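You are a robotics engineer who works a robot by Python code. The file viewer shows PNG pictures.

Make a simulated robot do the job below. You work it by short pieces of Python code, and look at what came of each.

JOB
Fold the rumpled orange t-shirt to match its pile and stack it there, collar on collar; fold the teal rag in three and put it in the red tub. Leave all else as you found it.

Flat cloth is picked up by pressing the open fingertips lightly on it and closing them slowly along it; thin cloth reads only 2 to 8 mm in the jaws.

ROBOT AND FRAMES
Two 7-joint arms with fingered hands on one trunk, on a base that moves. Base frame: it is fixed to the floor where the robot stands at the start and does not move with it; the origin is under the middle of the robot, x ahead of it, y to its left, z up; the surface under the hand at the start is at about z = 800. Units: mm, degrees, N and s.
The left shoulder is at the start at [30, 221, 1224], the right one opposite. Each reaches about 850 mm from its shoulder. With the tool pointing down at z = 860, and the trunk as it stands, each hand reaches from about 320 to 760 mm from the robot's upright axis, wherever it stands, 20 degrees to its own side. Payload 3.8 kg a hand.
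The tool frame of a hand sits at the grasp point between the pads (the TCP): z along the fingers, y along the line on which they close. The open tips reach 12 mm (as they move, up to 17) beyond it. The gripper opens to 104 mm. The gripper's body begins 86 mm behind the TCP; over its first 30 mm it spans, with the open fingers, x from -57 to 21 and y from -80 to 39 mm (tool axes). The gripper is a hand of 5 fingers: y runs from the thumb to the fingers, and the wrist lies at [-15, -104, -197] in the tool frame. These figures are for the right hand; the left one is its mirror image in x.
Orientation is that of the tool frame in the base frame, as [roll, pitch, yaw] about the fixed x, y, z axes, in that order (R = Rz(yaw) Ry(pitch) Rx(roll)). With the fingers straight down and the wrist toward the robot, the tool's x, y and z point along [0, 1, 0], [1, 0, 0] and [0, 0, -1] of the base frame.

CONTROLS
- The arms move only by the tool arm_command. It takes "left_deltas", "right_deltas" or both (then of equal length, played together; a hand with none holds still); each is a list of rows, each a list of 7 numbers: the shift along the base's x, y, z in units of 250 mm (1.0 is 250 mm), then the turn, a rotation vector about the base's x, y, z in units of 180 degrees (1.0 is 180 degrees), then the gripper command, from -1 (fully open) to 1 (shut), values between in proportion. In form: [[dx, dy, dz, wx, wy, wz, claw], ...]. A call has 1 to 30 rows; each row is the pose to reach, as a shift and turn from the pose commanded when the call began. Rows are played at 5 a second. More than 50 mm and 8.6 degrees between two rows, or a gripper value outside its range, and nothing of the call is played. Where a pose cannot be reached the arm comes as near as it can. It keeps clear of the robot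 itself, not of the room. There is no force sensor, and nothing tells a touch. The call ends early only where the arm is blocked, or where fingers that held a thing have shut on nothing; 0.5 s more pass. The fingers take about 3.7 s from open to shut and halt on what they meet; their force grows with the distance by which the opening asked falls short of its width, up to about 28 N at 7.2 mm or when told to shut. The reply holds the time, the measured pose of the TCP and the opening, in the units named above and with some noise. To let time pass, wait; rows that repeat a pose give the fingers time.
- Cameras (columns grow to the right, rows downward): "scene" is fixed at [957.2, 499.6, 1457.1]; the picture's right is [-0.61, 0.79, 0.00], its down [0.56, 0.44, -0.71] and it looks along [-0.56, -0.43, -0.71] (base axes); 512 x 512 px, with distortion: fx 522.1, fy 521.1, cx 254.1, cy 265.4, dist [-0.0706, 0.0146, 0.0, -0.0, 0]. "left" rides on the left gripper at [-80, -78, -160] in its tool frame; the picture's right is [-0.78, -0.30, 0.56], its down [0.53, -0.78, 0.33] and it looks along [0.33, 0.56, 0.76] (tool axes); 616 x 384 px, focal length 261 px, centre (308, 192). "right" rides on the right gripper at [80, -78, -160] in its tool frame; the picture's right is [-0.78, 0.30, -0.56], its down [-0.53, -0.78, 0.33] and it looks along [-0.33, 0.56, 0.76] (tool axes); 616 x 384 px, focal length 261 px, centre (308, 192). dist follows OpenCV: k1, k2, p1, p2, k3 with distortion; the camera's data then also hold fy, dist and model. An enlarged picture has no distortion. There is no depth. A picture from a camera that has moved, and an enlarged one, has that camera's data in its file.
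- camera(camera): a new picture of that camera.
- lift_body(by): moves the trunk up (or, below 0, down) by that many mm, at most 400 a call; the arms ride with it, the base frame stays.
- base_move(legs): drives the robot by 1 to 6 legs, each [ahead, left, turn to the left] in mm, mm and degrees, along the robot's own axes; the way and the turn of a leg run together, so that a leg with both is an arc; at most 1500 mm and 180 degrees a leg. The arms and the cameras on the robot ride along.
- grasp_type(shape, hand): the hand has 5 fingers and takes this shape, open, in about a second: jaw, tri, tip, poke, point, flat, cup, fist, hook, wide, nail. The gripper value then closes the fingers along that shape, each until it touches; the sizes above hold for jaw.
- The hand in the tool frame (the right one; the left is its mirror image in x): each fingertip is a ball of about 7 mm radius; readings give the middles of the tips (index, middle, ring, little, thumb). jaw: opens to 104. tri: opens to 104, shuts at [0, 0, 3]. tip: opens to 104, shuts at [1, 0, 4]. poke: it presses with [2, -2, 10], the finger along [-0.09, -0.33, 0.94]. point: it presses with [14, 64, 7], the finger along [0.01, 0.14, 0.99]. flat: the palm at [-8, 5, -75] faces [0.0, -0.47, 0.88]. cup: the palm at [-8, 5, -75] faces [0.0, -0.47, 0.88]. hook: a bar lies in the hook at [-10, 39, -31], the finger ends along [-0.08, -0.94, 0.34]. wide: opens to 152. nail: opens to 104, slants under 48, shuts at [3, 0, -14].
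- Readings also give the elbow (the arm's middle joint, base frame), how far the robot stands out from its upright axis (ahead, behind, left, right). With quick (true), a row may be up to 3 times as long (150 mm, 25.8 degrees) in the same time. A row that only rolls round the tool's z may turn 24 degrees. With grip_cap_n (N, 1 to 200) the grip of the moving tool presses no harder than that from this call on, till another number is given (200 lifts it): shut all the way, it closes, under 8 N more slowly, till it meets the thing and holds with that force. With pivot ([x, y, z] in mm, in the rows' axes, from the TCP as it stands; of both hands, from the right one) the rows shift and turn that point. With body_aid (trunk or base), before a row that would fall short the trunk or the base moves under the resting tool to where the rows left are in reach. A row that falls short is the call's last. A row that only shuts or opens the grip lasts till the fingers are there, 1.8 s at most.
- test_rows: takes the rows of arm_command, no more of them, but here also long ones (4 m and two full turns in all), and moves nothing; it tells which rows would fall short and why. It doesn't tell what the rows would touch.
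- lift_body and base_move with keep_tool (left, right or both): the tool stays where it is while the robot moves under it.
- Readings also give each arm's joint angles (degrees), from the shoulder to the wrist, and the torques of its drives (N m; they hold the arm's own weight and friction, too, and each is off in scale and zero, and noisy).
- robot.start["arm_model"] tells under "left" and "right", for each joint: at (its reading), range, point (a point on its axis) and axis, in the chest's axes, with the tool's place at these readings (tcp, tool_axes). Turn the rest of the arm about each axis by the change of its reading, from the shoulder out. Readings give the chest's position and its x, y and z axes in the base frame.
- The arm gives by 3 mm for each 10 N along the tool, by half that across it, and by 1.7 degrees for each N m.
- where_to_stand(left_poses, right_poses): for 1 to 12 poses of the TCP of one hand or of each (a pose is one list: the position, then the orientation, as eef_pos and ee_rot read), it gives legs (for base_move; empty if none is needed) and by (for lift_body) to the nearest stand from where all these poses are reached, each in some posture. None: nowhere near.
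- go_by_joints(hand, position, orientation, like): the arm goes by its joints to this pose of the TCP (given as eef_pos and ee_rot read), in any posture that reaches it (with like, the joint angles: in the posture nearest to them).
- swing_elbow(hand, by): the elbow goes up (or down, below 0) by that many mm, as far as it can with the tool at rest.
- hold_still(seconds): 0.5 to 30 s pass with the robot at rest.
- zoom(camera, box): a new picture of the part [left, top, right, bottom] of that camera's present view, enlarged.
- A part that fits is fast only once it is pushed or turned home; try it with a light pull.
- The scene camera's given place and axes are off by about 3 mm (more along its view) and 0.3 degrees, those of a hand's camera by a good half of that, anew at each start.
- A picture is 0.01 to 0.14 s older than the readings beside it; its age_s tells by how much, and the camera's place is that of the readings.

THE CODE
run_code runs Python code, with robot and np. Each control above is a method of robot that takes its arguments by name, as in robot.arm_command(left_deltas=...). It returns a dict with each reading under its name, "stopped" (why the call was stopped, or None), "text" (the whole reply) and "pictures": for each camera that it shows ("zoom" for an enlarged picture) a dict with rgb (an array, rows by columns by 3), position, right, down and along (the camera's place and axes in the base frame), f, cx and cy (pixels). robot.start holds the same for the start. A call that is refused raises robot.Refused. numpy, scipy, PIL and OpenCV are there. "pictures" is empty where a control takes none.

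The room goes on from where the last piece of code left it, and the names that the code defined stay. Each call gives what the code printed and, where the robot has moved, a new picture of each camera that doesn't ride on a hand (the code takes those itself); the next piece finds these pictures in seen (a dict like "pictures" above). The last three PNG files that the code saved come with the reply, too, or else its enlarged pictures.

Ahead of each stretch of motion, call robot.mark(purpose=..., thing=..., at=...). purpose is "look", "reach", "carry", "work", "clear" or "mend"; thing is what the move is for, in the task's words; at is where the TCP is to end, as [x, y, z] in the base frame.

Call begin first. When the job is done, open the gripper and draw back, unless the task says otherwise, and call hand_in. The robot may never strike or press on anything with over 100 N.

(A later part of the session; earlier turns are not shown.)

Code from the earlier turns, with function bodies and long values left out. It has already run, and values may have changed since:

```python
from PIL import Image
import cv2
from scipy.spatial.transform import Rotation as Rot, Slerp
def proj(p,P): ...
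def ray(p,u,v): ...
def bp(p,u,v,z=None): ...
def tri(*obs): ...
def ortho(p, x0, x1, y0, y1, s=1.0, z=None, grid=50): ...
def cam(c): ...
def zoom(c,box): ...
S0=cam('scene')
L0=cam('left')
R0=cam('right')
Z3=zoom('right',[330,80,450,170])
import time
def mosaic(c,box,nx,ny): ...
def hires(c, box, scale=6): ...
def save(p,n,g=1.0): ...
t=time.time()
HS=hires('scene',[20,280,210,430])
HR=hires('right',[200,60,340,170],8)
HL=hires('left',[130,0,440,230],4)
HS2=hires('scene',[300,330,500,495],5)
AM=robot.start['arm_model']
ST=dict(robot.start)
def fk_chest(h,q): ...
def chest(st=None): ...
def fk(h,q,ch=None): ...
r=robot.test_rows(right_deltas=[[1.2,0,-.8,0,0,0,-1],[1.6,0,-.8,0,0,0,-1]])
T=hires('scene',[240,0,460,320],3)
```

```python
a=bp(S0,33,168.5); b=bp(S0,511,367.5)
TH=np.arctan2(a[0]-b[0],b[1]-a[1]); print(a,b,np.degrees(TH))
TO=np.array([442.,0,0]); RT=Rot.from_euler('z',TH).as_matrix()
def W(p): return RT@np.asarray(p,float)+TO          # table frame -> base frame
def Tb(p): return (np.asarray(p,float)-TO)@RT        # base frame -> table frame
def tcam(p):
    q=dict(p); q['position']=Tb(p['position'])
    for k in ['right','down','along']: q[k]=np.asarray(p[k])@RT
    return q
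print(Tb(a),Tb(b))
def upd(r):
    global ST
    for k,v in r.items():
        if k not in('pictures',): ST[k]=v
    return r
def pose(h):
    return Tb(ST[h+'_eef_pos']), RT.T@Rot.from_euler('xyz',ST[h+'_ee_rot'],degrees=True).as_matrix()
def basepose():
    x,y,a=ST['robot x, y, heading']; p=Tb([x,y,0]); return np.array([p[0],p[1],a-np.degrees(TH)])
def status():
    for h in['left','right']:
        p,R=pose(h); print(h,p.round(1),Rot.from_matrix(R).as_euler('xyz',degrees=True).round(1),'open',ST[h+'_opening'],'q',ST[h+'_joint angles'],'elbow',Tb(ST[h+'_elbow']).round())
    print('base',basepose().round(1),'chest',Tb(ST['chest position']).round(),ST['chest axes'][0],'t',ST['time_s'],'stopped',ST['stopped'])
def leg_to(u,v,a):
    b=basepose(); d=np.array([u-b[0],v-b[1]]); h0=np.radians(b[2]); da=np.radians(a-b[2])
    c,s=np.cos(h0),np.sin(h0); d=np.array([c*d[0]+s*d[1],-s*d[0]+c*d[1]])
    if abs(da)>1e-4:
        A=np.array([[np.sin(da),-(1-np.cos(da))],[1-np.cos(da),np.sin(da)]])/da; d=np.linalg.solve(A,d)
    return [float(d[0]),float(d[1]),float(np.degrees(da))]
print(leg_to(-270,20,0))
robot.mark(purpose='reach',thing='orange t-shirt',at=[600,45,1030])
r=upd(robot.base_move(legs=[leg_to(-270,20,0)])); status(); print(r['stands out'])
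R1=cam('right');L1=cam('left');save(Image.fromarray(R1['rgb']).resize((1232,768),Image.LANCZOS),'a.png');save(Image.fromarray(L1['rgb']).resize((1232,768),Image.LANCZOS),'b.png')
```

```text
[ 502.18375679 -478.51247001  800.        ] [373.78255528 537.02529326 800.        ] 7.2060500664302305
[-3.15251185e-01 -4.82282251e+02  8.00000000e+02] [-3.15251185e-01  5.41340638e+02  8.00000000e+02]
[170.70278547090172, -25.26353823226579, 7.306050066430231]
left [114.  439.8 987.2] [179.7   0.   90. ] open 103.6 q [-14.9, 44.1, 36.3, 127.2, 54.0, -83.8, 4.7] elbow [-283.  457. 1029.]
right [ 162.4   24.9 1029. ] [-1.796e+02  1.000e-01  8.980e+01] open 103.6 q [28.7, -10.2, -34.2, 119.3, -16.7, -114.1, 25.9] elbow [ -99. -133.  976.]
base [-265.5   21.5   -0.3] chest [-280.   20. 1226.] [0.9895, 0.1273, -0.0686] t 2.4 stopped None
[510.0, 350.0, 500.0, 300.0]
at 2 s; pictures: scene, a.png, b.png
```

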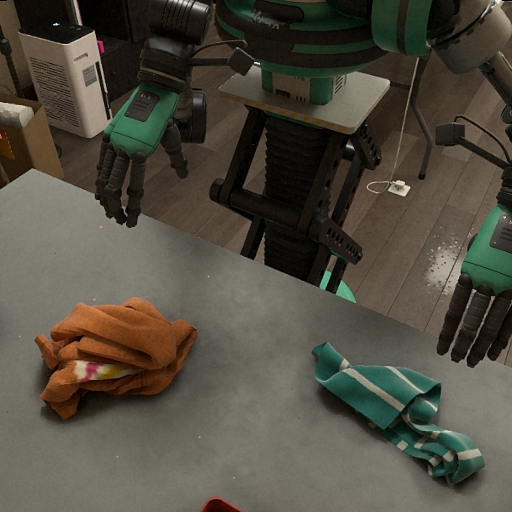

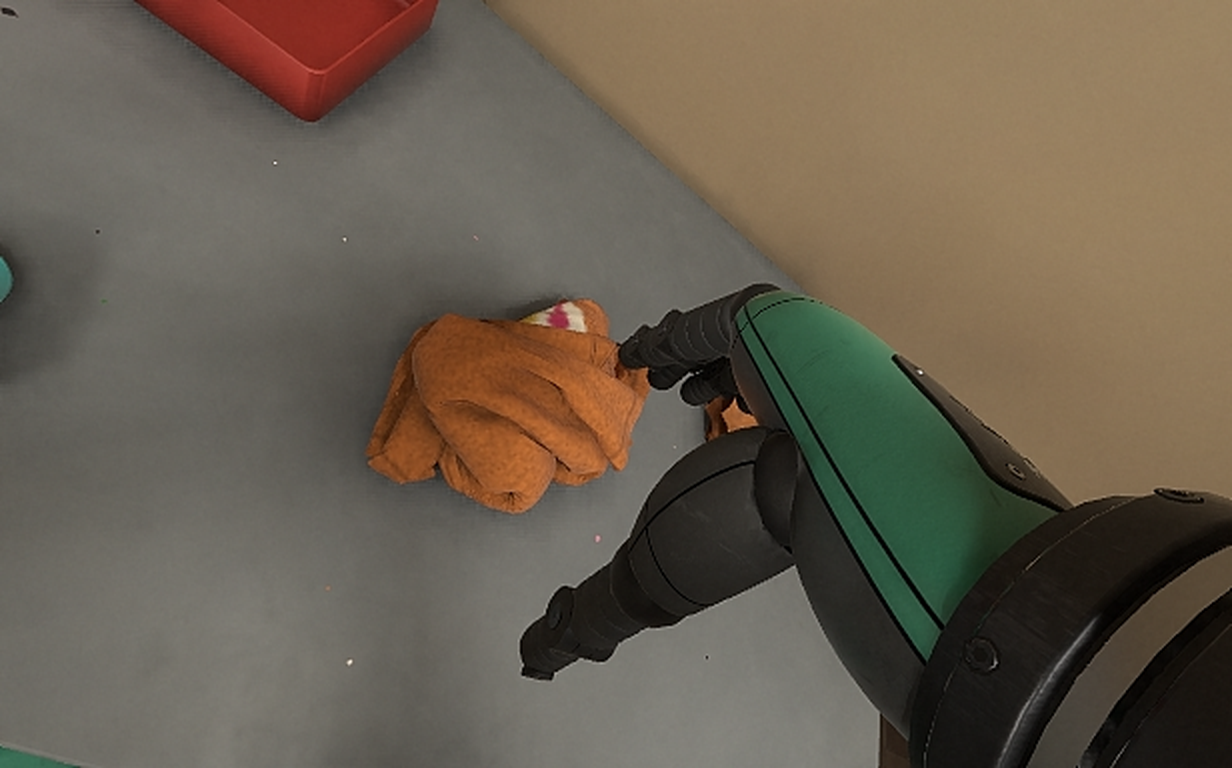

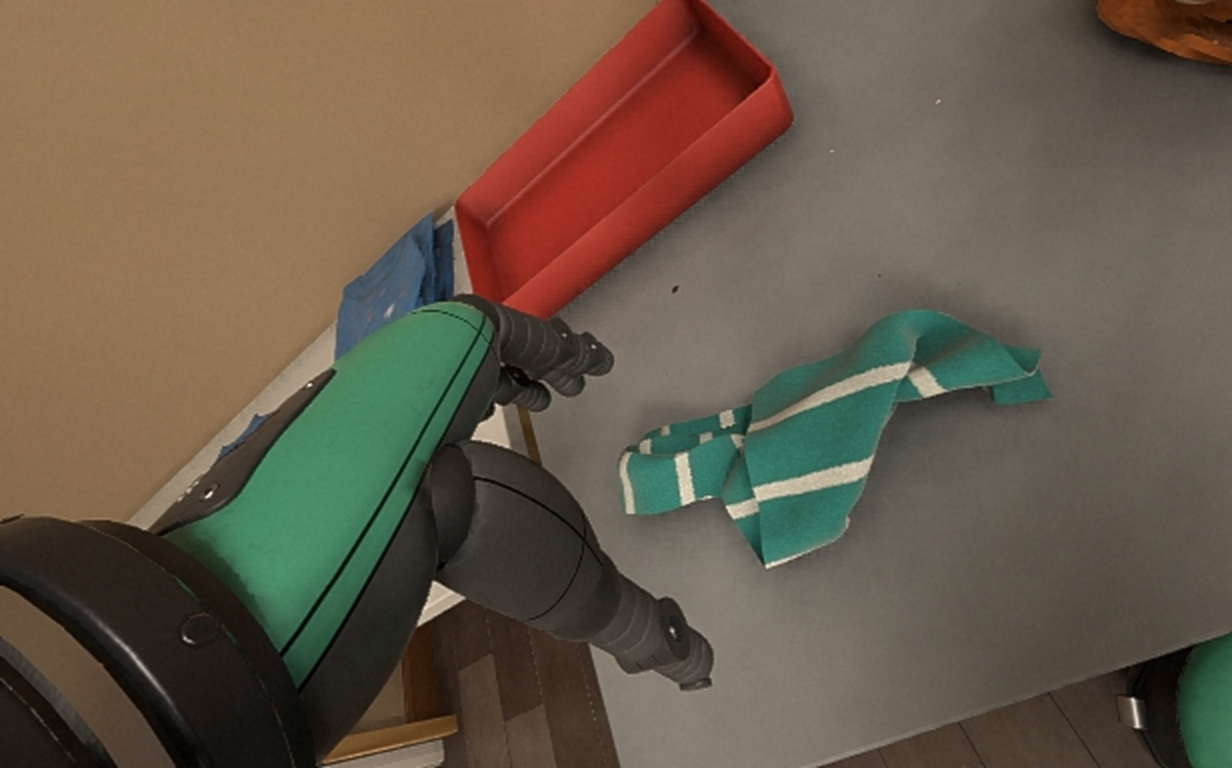

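```python
HR1=hires('right',[175,135,335,270],7);save(HR1,'a.png',.9)
HSb=hires('scene',[25,310,120,425],9);save(HSb,'b.png',.7)
HSc=hires('scene',[100,310,205,410],9);save(HSc,'c.png',.7)
```

```text
at 2 s; pictures: a.png, b.png, c.png
```

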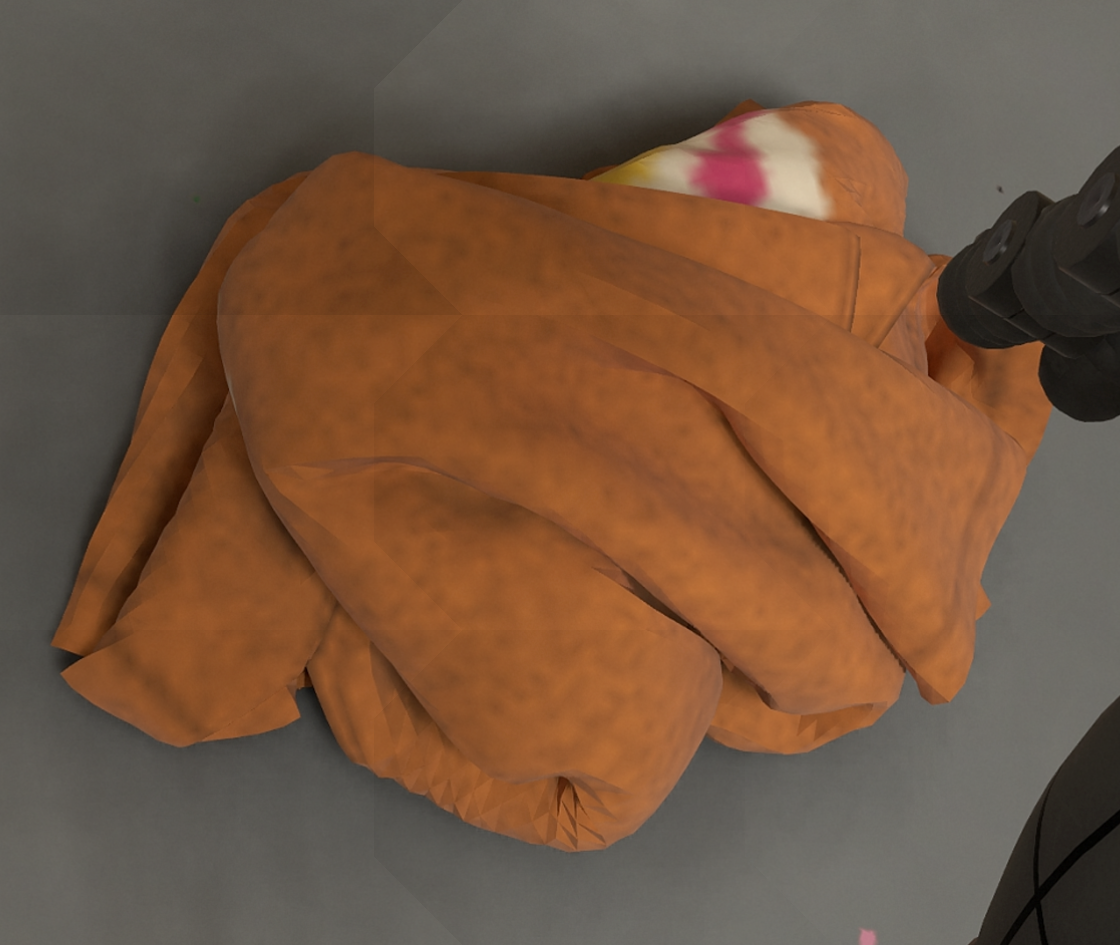

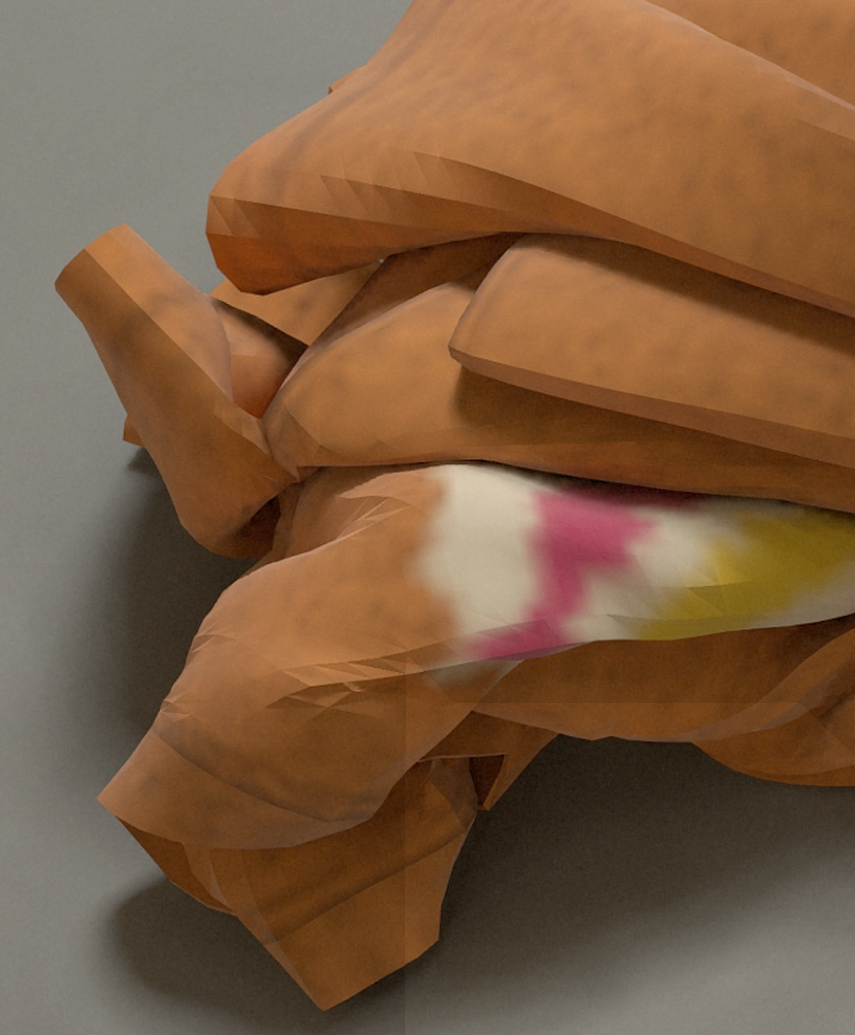

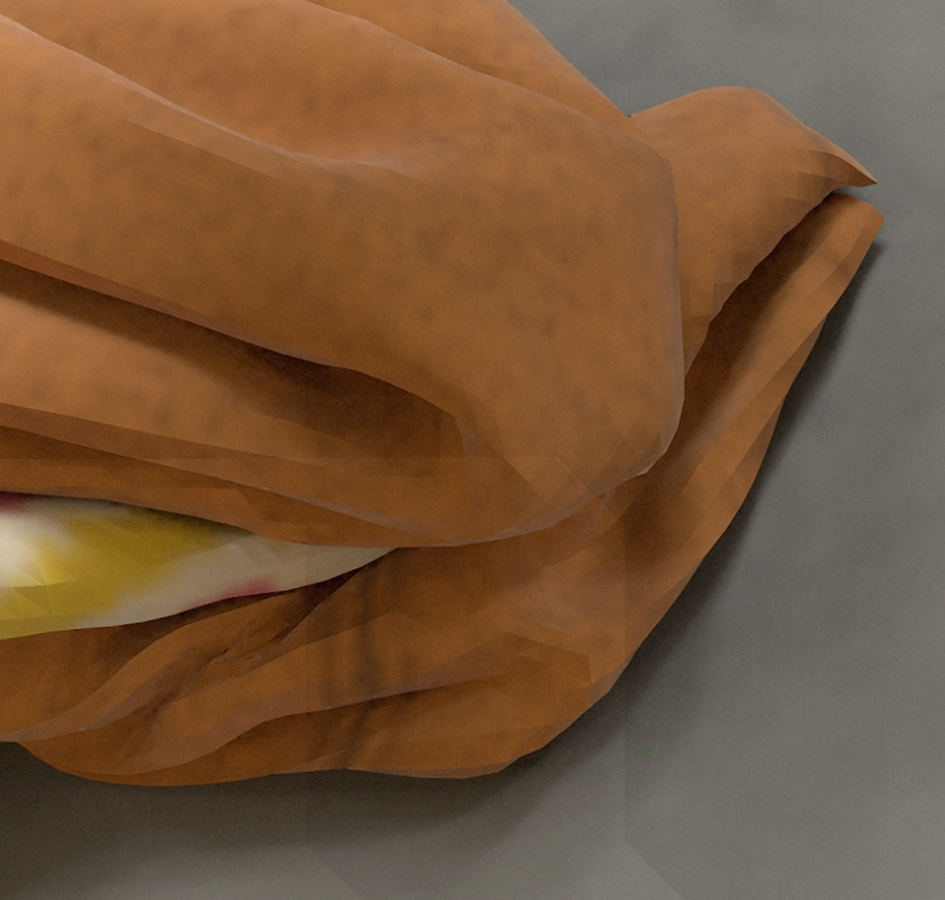

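```python
def enh(p,sig=25,k=3.0,blur=1.5):
    im=p['rgb'] if isinstance(p,dict) else np.array(p)
    f=im.astype(np.float32); g=np.log(f[...,0]+5)
    m=((f[...,0]-f[...,2])>0.35*f[...,0]).astype(np.float32)
    g1=cv2.GaussianBlur(g,(0,0),blur); g2=cv2.GaussianBlur(g*m,(0,0),sig)/(cv2.GaussianBlur(m,(0,0),sig)+1e-3)
    o=np.clip(140+k*255*(g1-g2),0,255)*m+(1-m)*40
    return Image.fromarray(o.astype(np.uint8))
enh(HR1).save('a.png');enh(HSc).save('b.png');enh(HR).save('c.png')
```

```text
at 2 s; pictures: a.png, b.png, c.png
```

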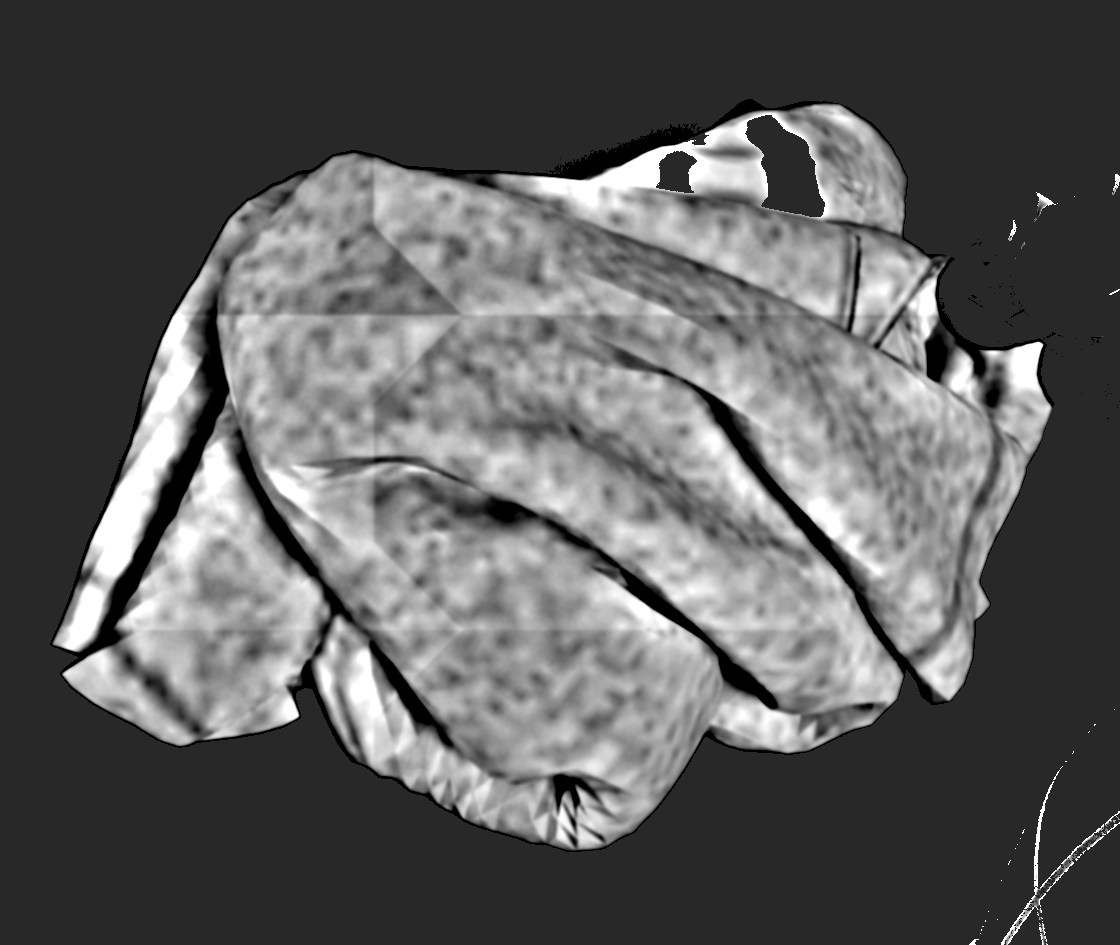

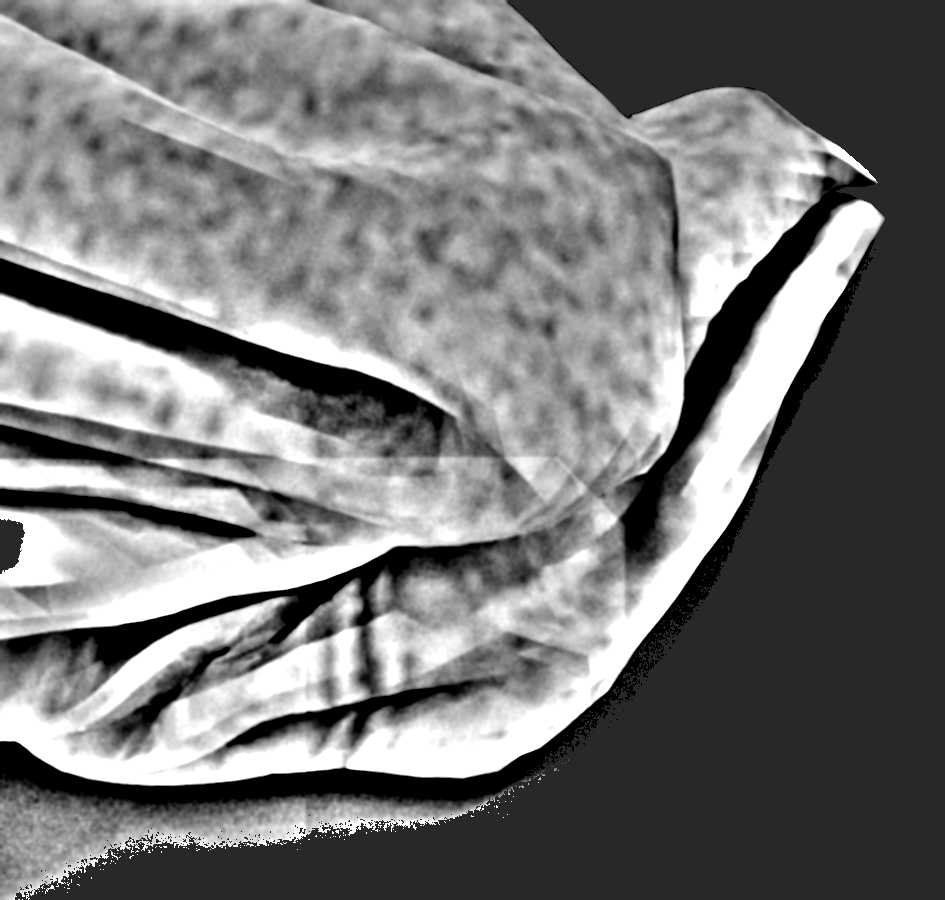

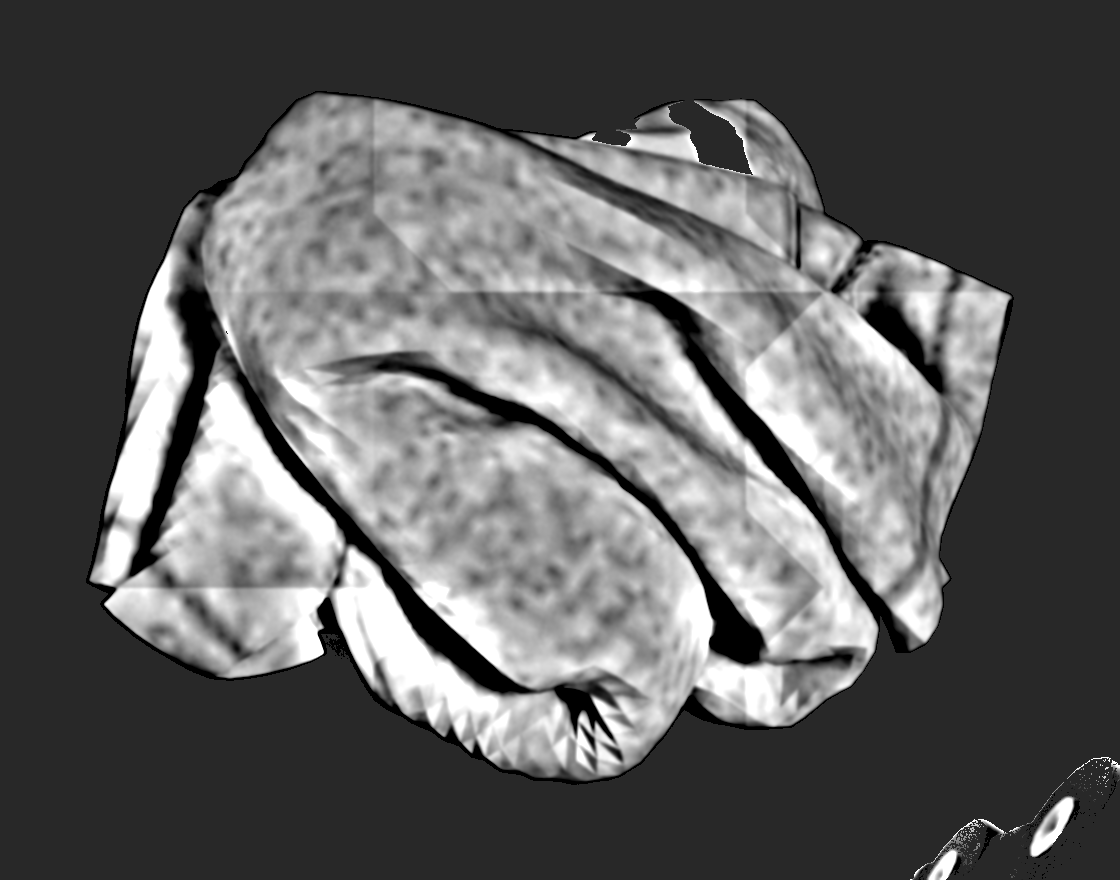

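```python
from scipy.interpolate import PchipInterpolator
RSTD=np.array([[0,1,0],[1,0,0],[0,0,-1.]]).T
def ori(yaw=0,fwd=0,side=0):
    # yaw to the left; fwd: fingers tilt toward the finger side; side: fingers tilt to the hand's left
    return (Rot.from_euler('z',yaw,degrees=True)*Rot.from_euler('x',side,degrees=True)*Rot.from_euler('y',-fwd,degrees=True)).as_matrix()@RSTD
def gv(op): return float(np.clip(1-2*op/104.,-1,1))
CMD={}
def sync(hs=('left','right')):
    for h in hs:
        p,R=pose(h); CMD[h]=[p,R,CMD[h][2] if h in CMD else 104.]
sync()
TIPLOG=[]
def plan(L=None,R=None,v=38.,w=6.5,ease=True,n=None,gs=6.):
    # waypoints: (pos, R, opening); None keeps the last. Both lists have equal length.
    wp={h:x for h,x in(('left',L),('right',R)) if x is not None}
    K={}
    for h,x in wp.items():
        k=[list(CMD[h])]
        for a in x:
            a=list(a)+[None]*(3-len(a))
            k.append([np.array(k[-1][0] if a[0] is None else a[0],float),k[-1][1] if a[1] is None else a[1],k[-1][2] if a[2] is None else a[2]])
        K[h]=k
    m=len(next(iter(K.values())))
    T=[0]
    for i in range(1,m):
        d=0.3
        for k in K.values():
            d=max(d,np.linalg.norm(k[i][0]-k[i-1][0])/v,np.degrees(Rot.from_matrix(k[i][1]@k[i-1][1].T).magnitude())/w,abs(k[i][2]-k[i-1][2])/gs)
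        T.append(T[-1]+d)
    T=np.array(T)
    N=n or int(np.ceil(T[-1]+(1.5 if ease else 0)))
    while True:
        s=np.arange(1,N+1)/N
        if ease and N>=4:
            ve=np.minimum(1,np.minimum(np.arange(1,N+1),np.arange(N,0,-1))/2.5); s=np.cumsum(ve)/ve.sum()
        t=np.clip(s*T[-1],0,T[-1]); out={}; ok=True
        for h,k in K.items():
            P=PchipInterpolator(T,np.array([a[0] for a in k]))(t); G=np.interp(t,T,[a[2] for a in k])
            Rs=Slerp(T,Rot.from_matrix([a[1] for a in k]))(t).as_matrix()
            out[h]=[(P[i],Rs[i],G[i]) for i in range(N)]
            pp=np.vstack([k[0][0],P]); RR=np.concatenate([[k[0][1]],Rs])
            if np.linalg.norm(np.diff(pp,axis=0),axis=1).max()>48 or np.degrees(Rot.from_matrix(RR[1:]@RR[:-1].transpose(0,2,1)).magnitude()).max()>8.3: ok=False
        if ok: return out
        N+=1
def rows(h,seq,c=None):
    c=c or CMD[h]; o=[]
    for p,R,g in seq:
        d=RT@(np.asarray(p)-c[0])/250.; w=RT@Rot.from_matrix(R@c[1].T).as_rotvec()/np.pi
        o.append([float(x) for x in(*d,*w,gv(g))])
    return o
def test(tr):
    N=len(next(iter(tr.values()))); idx=np.unique(np.linspace(0,N-1,min(N,30)).round().astype(int))
    r=robot.test_rows(**{h+'_deltas':rows(h,[s[i] for i in idx]) for h,s in tr.items()})
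    return '\n'.join(l for l in r['text'].split('\n') if 'fingertips' not in l)
def play(tr,**kw):
    N=len(next(iter(tr.values()))); nc=int(np.ceil(N/30)); cuts=np.linspace(0,N,nc+1).round().astype(int)
    for a,b in zip(cuts[:-1],cuts[1:]):
        r=upd(robot.arm_command(**{h+'_deltas':rows(h,s[a:b]) for h,s in tr.items()},**kw))
        for h,s in tr.items():
            CMD[h]=[np.array(s[b-1][0],float),s[b-1][1],s[b-1][2]]
            TIPLOG.append((h,ST[h+'_shape'],ST[h+'_opening'],ST[h+'_fingertips']))
        extra=[l for l in r['text'].split('\n') if not any(l.startswith(k) for k in robot.start.keys())]
        if extra: print('NOTE',extra)
        if r['stopped']:
            print('STOPPED',r['stopped']); sync(tr.keys()); return r
    return r
def go(L=None,R=None,kw={},**k): return play(plan(L,R,**k),**kw)
def mark(purpose,thing,at): robot.mark(purpose=purpose,thing=thing,at=[float(x) for x in W(at).round()])
def ttri(*obs): return tri(*[(tcam(p),u,v) for p,u,v in obs])
def tbp(p,u,v,z=None): return bp(tcam(p),u,v,z).round(1)
print('tip1',ttri((HSc,885,220),(HR1,52,645),(HR,88,582)))
print('tip1b',ttri((HSc,875,183),(HR1,62,673),(HR,103,605)))
for q in [(830,320),(750,490),(610,690),(500,770),(350,765)]: print(q,tbp(HSc,*q,802),tbp(HSc,*q,820))
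for q in [(110,480),(150,360),(230,215),(110,640),(170,500),(225,400),(300,718),(185,745)]: print(q,tbp(HR1,*q,802),tbp(HR1,*q,825))
print('s2',ttri((HSb,57,287),(HR,1013,297)),ttri((HSb,125,225),(HR,1013,297)))
print(test(plan(L=[([230,130,930],ori(-60),50),([215,105,812],None)],R=[([330,-80,980],ori(50),50),([355,-55,860],None)])))
```

```text
tip1 (array([191.4,  95.5, 804.2]), array([5.9, 3. , 3.2]))
tip1b (array([186.9,  90.9, 806.3]), array([5.4, 2.9, 3.1]))
(830, 320) [210.3 104.2 802. ] [220.3 113.2 820. ]
(750, 490) [245.3 112.9 802. ] [254.3 121.6 820. ]
(610, 690) [287.5 116.2 802. ] [295.3 124.9 820. ]
(500, 770) [307.9 110.1 802. ] [315.2 119.  820. ]
(350, 765) [319.3  89.2 802. ] [326.3  98.6 820. ]
(110, 480) [229.5 101.7 802. ] [220.9 101.9 825. ]
(150, 360) [256.8 108.5 802. ] [246.7 108.4 825. ]
(230, 215) [296.6 112.  802. ] [284.1 111.7 825. ]
(110, 640) [200.5  84.7 802. ] [193.7  86.  825. ]
(170, 500) [232.   89.7 802. ] [223.3  90.6 825. ]
(225, 400) [257.6  91.4 802. ] [247.4  92.2 825. ]
(300, 718) [204.6  44.2 802. ] [197.5  47.9 825. ]
(185, 745) [188.9  61.7 802. ] [182.8  64.3 825. ]
s2 (array([356.4, -62.7, 869.3]), array([3.8, 3.8])) (array([345.3, -57.8, 876.7]), array([4.8, 4.8]))
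every row is in reach
at 2 s; pictures: scene
```

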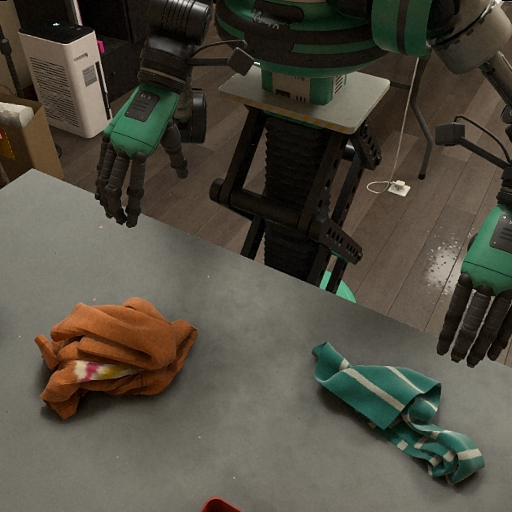

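```python
mark('reach','orange t-shirt',[215,105,812])
go(L=[([215,140,920],ori(-65),56)],R=[([335,-95,965],ori(45),60)])
status(); print(ST['left_fingertips'],ST['right_fingertips'])
def both(names=('a.png','b.png')):
    out=[]
    for c,n in zip(['left','right'],names):
        p=cam(c); out.append(p); Image.fromarray(p['rgb']).resize((1232,768),Image.LANCZOS).save(n)
    return out
L2,R2=both()
```

```text
NOTE ["left joints allow a turn about the tool's z of: [150.0, -130.0]", "right joints allow a turn about the tool's z of: [140.0, -60.0]"]
left [214.6 139.4 920.8] [1.798e+02 1.000e-01 2.520e+01] open 49.3 q [33.8, 32.9, -27.8, 101.7, 63.8, -79.5, -31.0] elbow [ -93.  389. 1019.]
right [334.7 -95.2 965.7] [180.   -0.2 134.9] open 60.8 q [49.2, 17.2, -23.8, 79.1, 46.3, -81.2, -21.6] elbow [ -21. -276. 1045.]
base [-265.6   21.5   -0.3] chest [-281.   20. 1227.] [0.9896, 0.1274, -0.0674] t 5.2 stopped None
[[-6.1, 31.2, 4.1], [11.5, 33.5, 3.4], [27.4, 36.2, 0.3], [43.4, 37.4, -11.9], [0.3, -30.0, 3.1]] [[5.9, 37.3, 4.3], [-11.3, 37.6, 5.2], [-27.0, 37.4, 0.5], [-42.6, 39.0, -12.9], [-0.5, -38.7, 2.9]]
at 5 s; pictures: scene, a.png, b.png
```

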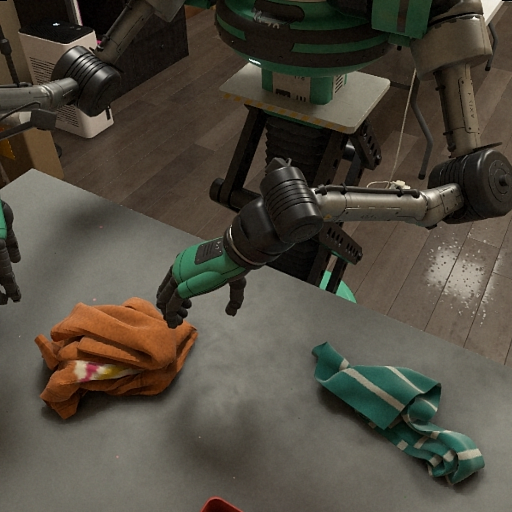

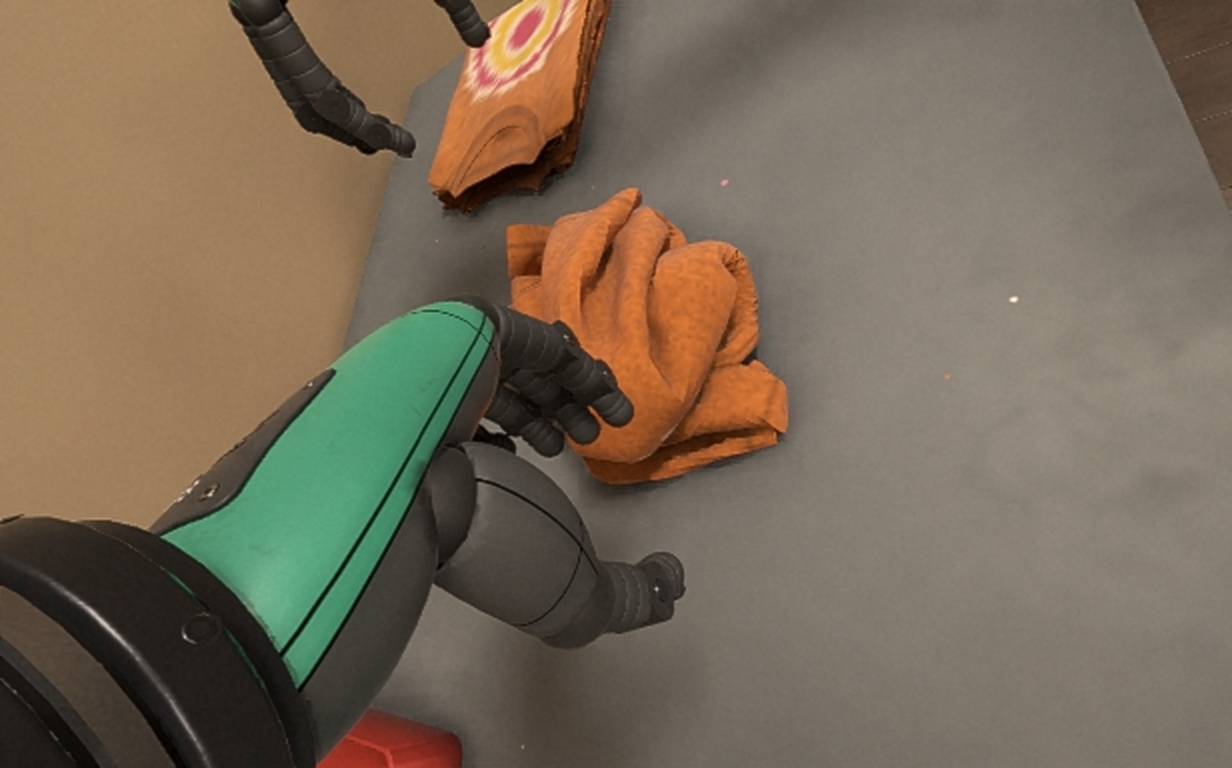

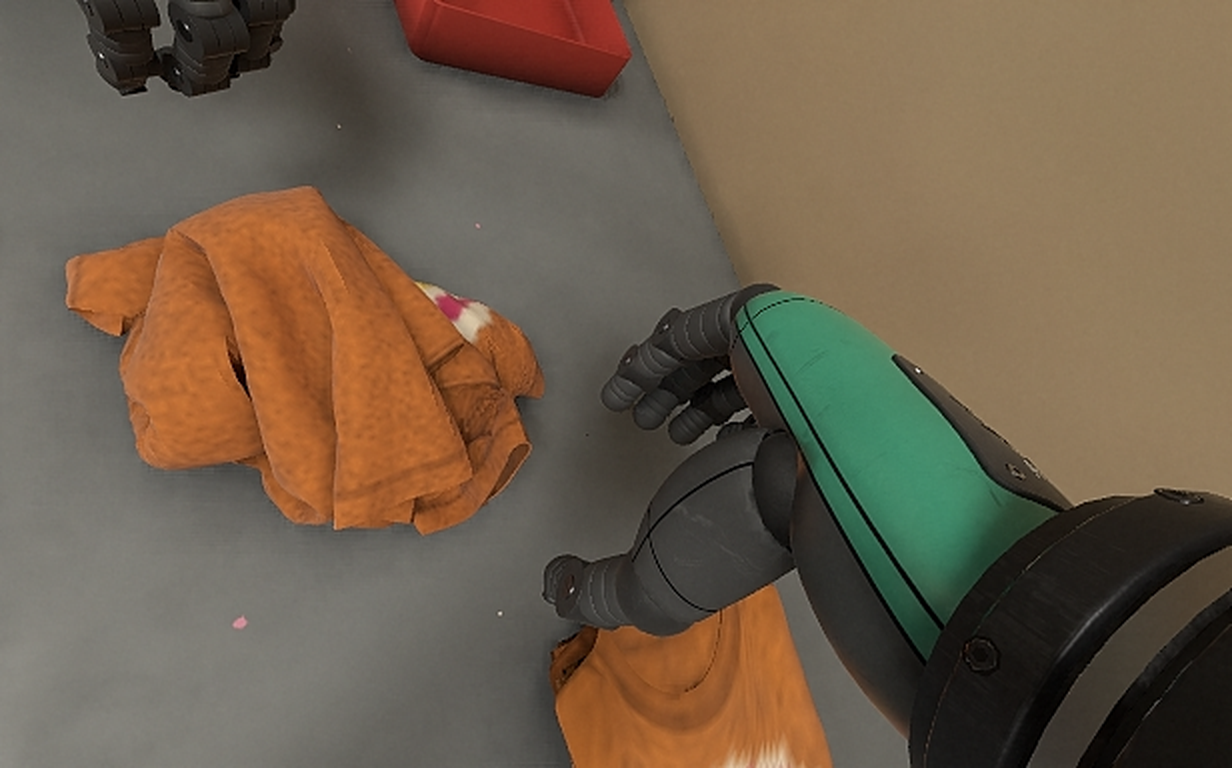

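```python
HR2=hires('right',[150,125,285,280],7);save(HR2,'a.png',.9)
HL2=hires('left',[240,80,410,255],6);save(HL2,'b.png',.9)
PL2=hires('left',[200,0,320,115],8);save(PL2,'c.png',.9)
PR2=hires('right',[265,280,425,384],6)
```

```text
at 5 s; pictures: a.png, b.png, c.png
```

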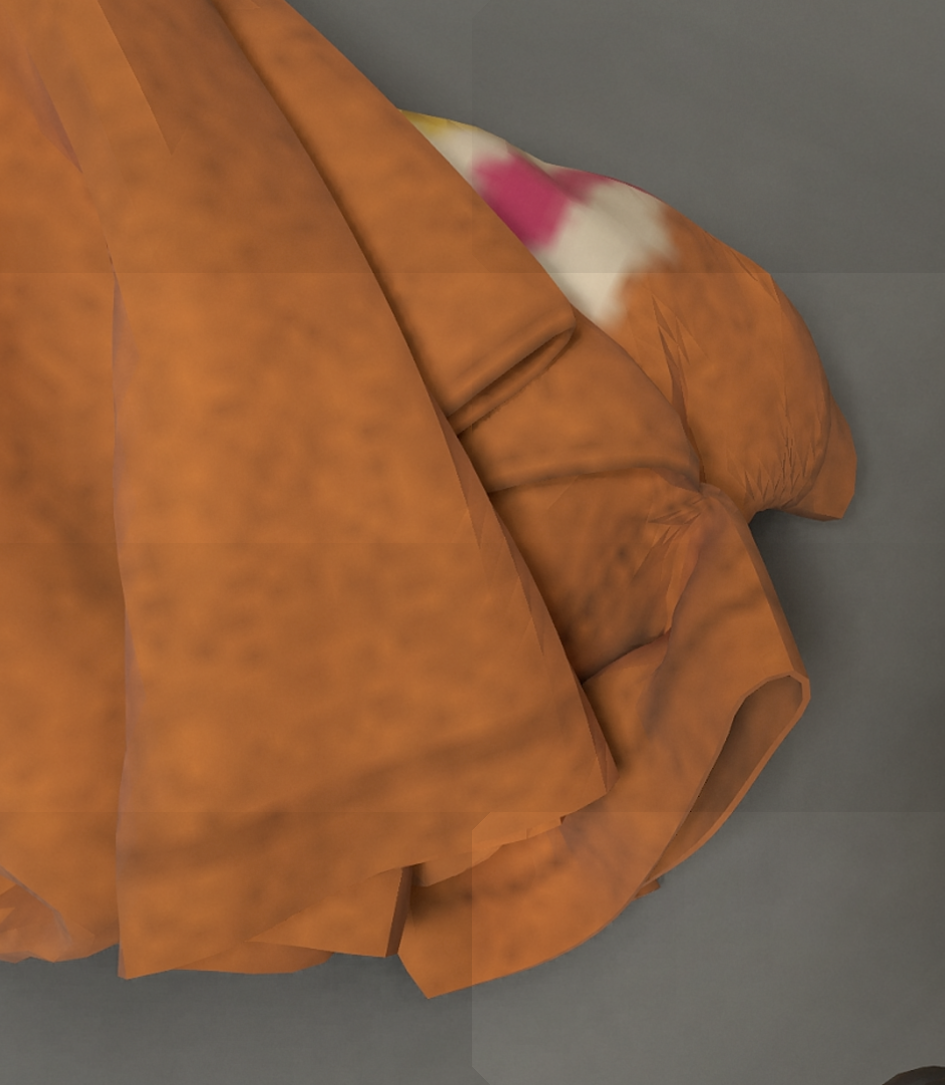

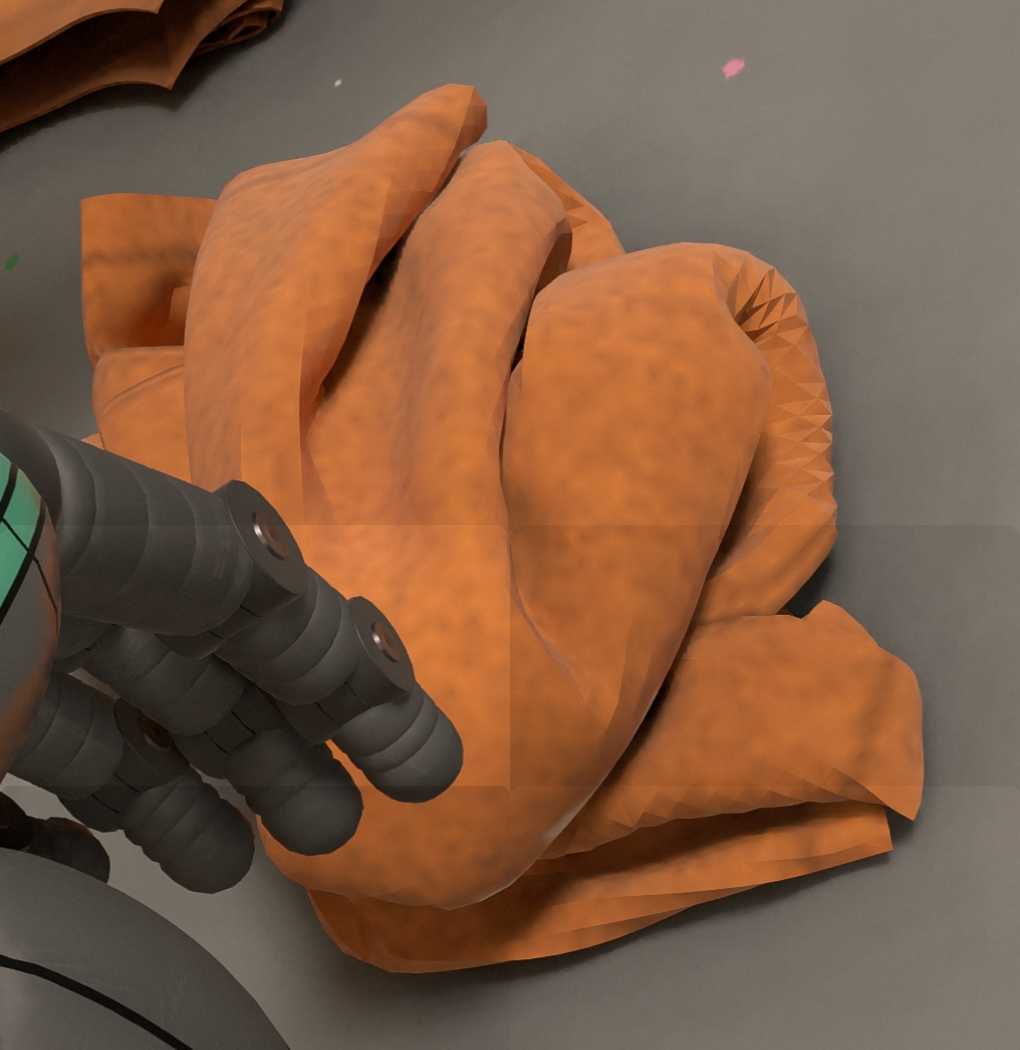

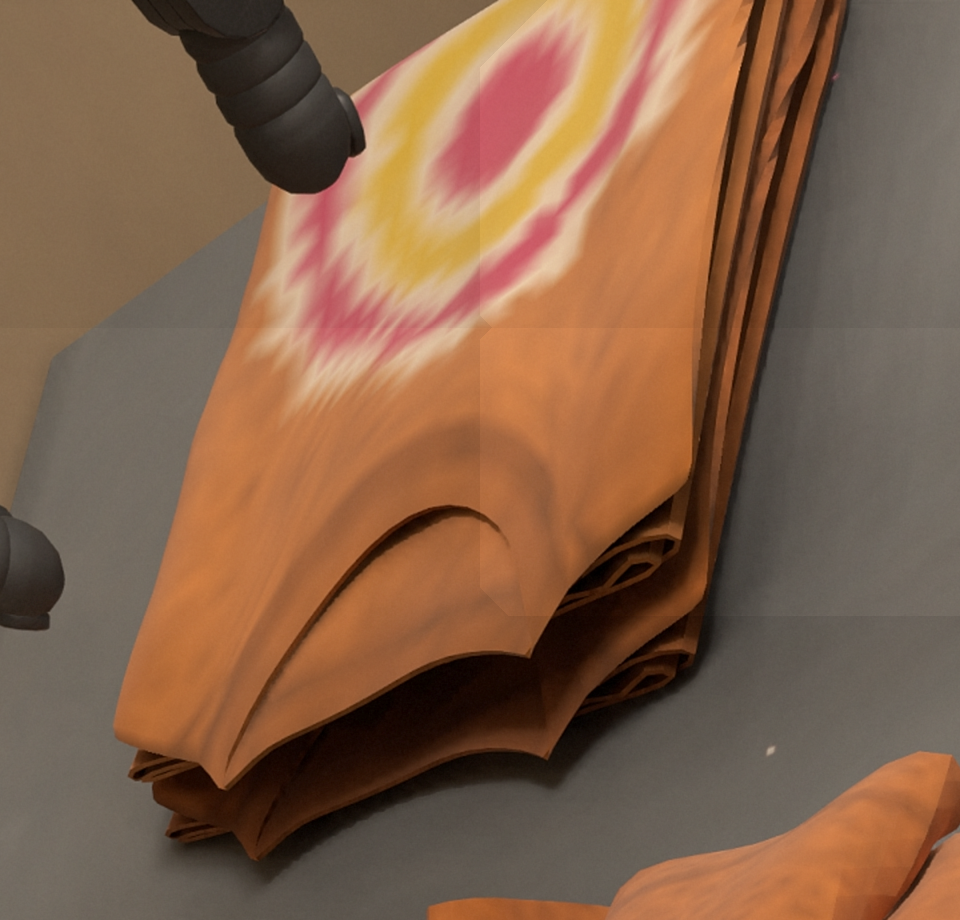

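```python
print('top near neck',ttri((Z3,158,197),(PL2,530,657)))
print('top far neck',ttri((Z3,186,83),(PL2,225,790)))
print('top far shoulder',ttri((Z3,232,60),(PL2,116,735)))
print('bot near neck',ttri((Z3,123,195),(PL2,548,757)))
print('bot far neck',ttri((Z3,158,88),(PL2,255,860)))
def tortho(p,*a,**k): return ortho(tcam(p),*a,**k)
ims=[tortho(p,330,650,-520,-120,1.5,z=848) for p in [Z3,PL2,PR2]]
def hcat(ims):
    ims=[np.array(i) for i in ims]; H=max(i.shape[0] for i in ims)
    return Image.fromarray(np.hstack([np.pad(i,((0,H-i.shape[0]),(0,4),(0,0))) for i in ims]))
hcat(ims).save('a.png')
save(PR2,'b.png')
print('s2 corner',ttri((HR2,805,680),(HL2,82,200),(HR,1013,297)))
print('s2 base',ttri((HR2,720,490),(HL2,95,362)))
print('hem c',ttri((HR2,122,977),(HL2,470,88)),ttri((HR2,610,790),(HL2,228,183)))
print('tip1',ttri((HL2,891,850),(HR1,52,645),(HR,88,582)),ttri((HL2,915,820),(HR1,62,673),(HR,103,605)))
for q in [(890,850),(700,905),(560,945),(400,970),(885,810),(700,830),(550,865)]: print(q,tbp(HL2,*q,803),tbp(HL2,*q,820))
print('pink',ttri((HL2,733,68),(R2,120,311.5)),'white',ttri((HL2,338,83),(R2,250,306.5)))
```

```text
top near neck (array([ 402.1, -185.4,  820.9]), array([1.3, 1.3]))
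top far neck (array([ 513.5, -196.6,  818.2]), array([2.2, 2.2]))
top far shoulder (array([ 551.1, -223.4,  828.7]), array([3.4, 3.4]))
bot near neck (array([ 412.1, -175.9,  800.8]), array([2., 2.]))
bot far neck (array([ 521. , -190.1,  799.2]), array([2.9, 2.9]))
s2 corner (array([359.3, -63.9, 872.5]), array([1.7, 1.6, 3. ]))
s2 base (array([363.5, -26.5, 859.1]), array([0.1, 0.1]))
hem c (array([264.1, -72.3, 850.9]), array([0.5, 0.5])) (array([330.9, -68.6, 855.8]), array([0.8, 0.8]))
tip1 (array([196.7,  93.3, 795.8]), array([1.2, 0.6, 1.4])) (array([191.6,  88.8, 798.3]), array([1.3, 0.2, 1.5]))
(890, 850) [194.4  96.5 803. ] [189.1 101.4 820. ]
(700, 905) [231.7 103.9 803. ] [224.1 108.3 820. ]
(560, 945) [262.2 109.9 803. ] [252.8 113.9 820. ]
(400, 970) [301.2 113.  803. ] [289.3 116.8 820. ]
(885, 810) [194.9  88.9 803. ] [189.6  94.2 820. ]
(700, 830) [231.6  88.9 803. ] [224.   94.2 820. ]
(550, 865) [265.1  93.  803. ] [255.5  98.1 820. ]
pink (array([223. , -97.6, 801.9]), array([0.2, 0.2])) white (array([ 343.1, -146.6,  802.8]), array([0.4, 0.4]))
at 5 s; pictures: a.png, b.png
```

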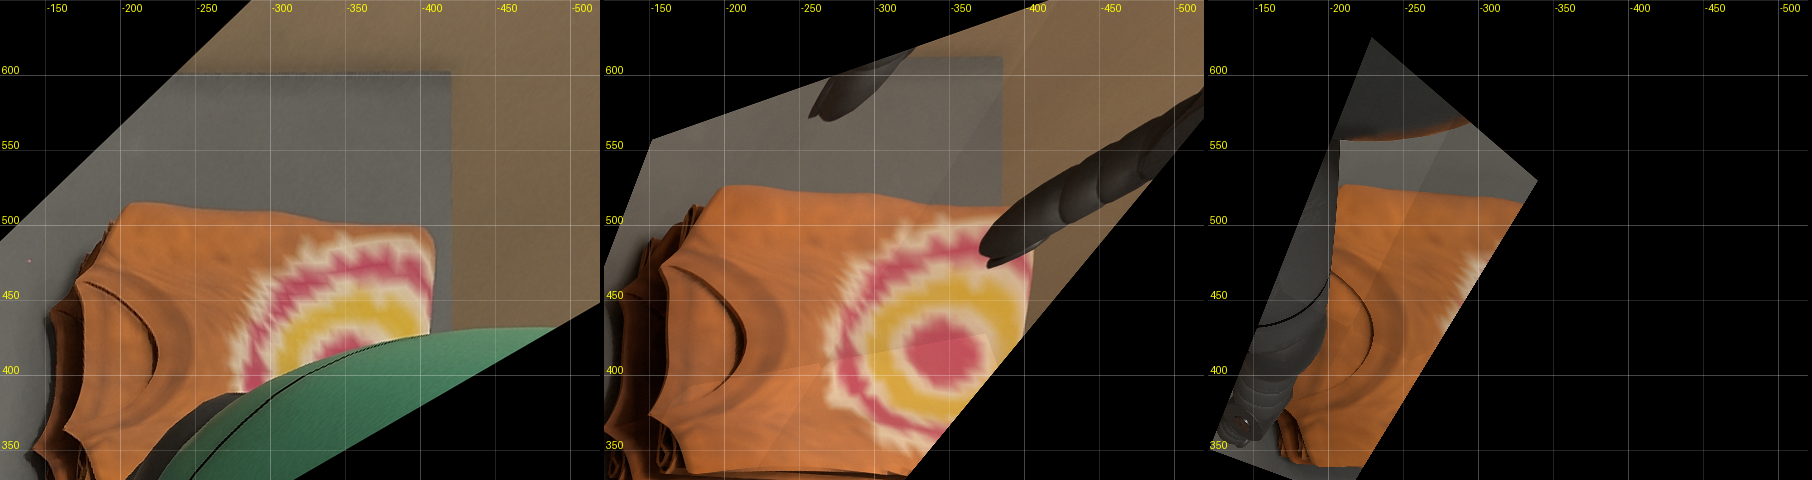

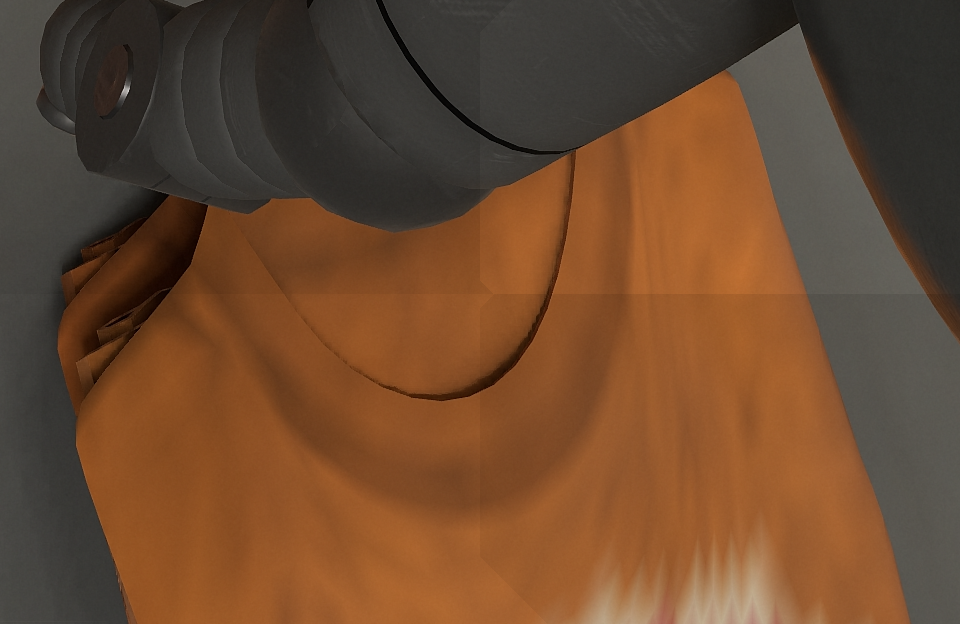

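```python
_play=play
go(L=[([215,111,860],ori(-78),38),([215,109,812],None,38)],R=[([366,-52,905],ori(8),36),([366,-50,850],None,36)],v=30)
status(); print(ST['left_fingertips'],ST['right_fingertips'],ST['left_joint torques'])
A=hires('left',[230,150,420,330],4);B=hires('right',[190,150,380,330],4);hcat([A['rgb'],B['rgb']]).save('a.png')
save(hires('scene',[0,260,230,430],4),'b.png',.8)
```

```text
NOTE ["left joints allow a turn about the tool's z of: [120.0, -140.0]", "right joints allow a turn about the tool's z of: [70.0, -60.0]"]
left [214.5 106.9 817.2] [179.4  -0.4  12. ] open 37.8 q [32.7, 26.2, -34.8, 85.6, 65.6, -72.2, -52.6] elbow [-90. 355. 999.]
right [364.4 -49.9 850.9] [ 1.80e+02 -1.00e-01  9.82e+01] open 34.7 q [47.2, 10.9, -40.1, 67.9, 18.3, -63.8, 25.9] elbow [ -25. -237. 1028.]
base [-265.6   21.5   -0.3] chest [-282.   20. 1227.] [0.9896, 0.1275, -0.0671] t 8.0 stopped None
[[-5.9, 24.8, 3.8], [11.0, 25.1, 3.7], [27.7, 25.4, 0.2], [43.3, 29.1, -11.9], [-0.4, -25.8, 3.8]] [[5.7, 25.0, 4.0], [-11.1, 25.3, 3.8], [-27.0, 25.8, 0.3], [-43.3, 27.7, -12.9], [-0.4, -25.4, 2.3]] [7.87, 3.17, 2.19, 0.97, -0.51, 0.14, -0.05]
at 10 s; pictures: scene, a.png, b.png
```

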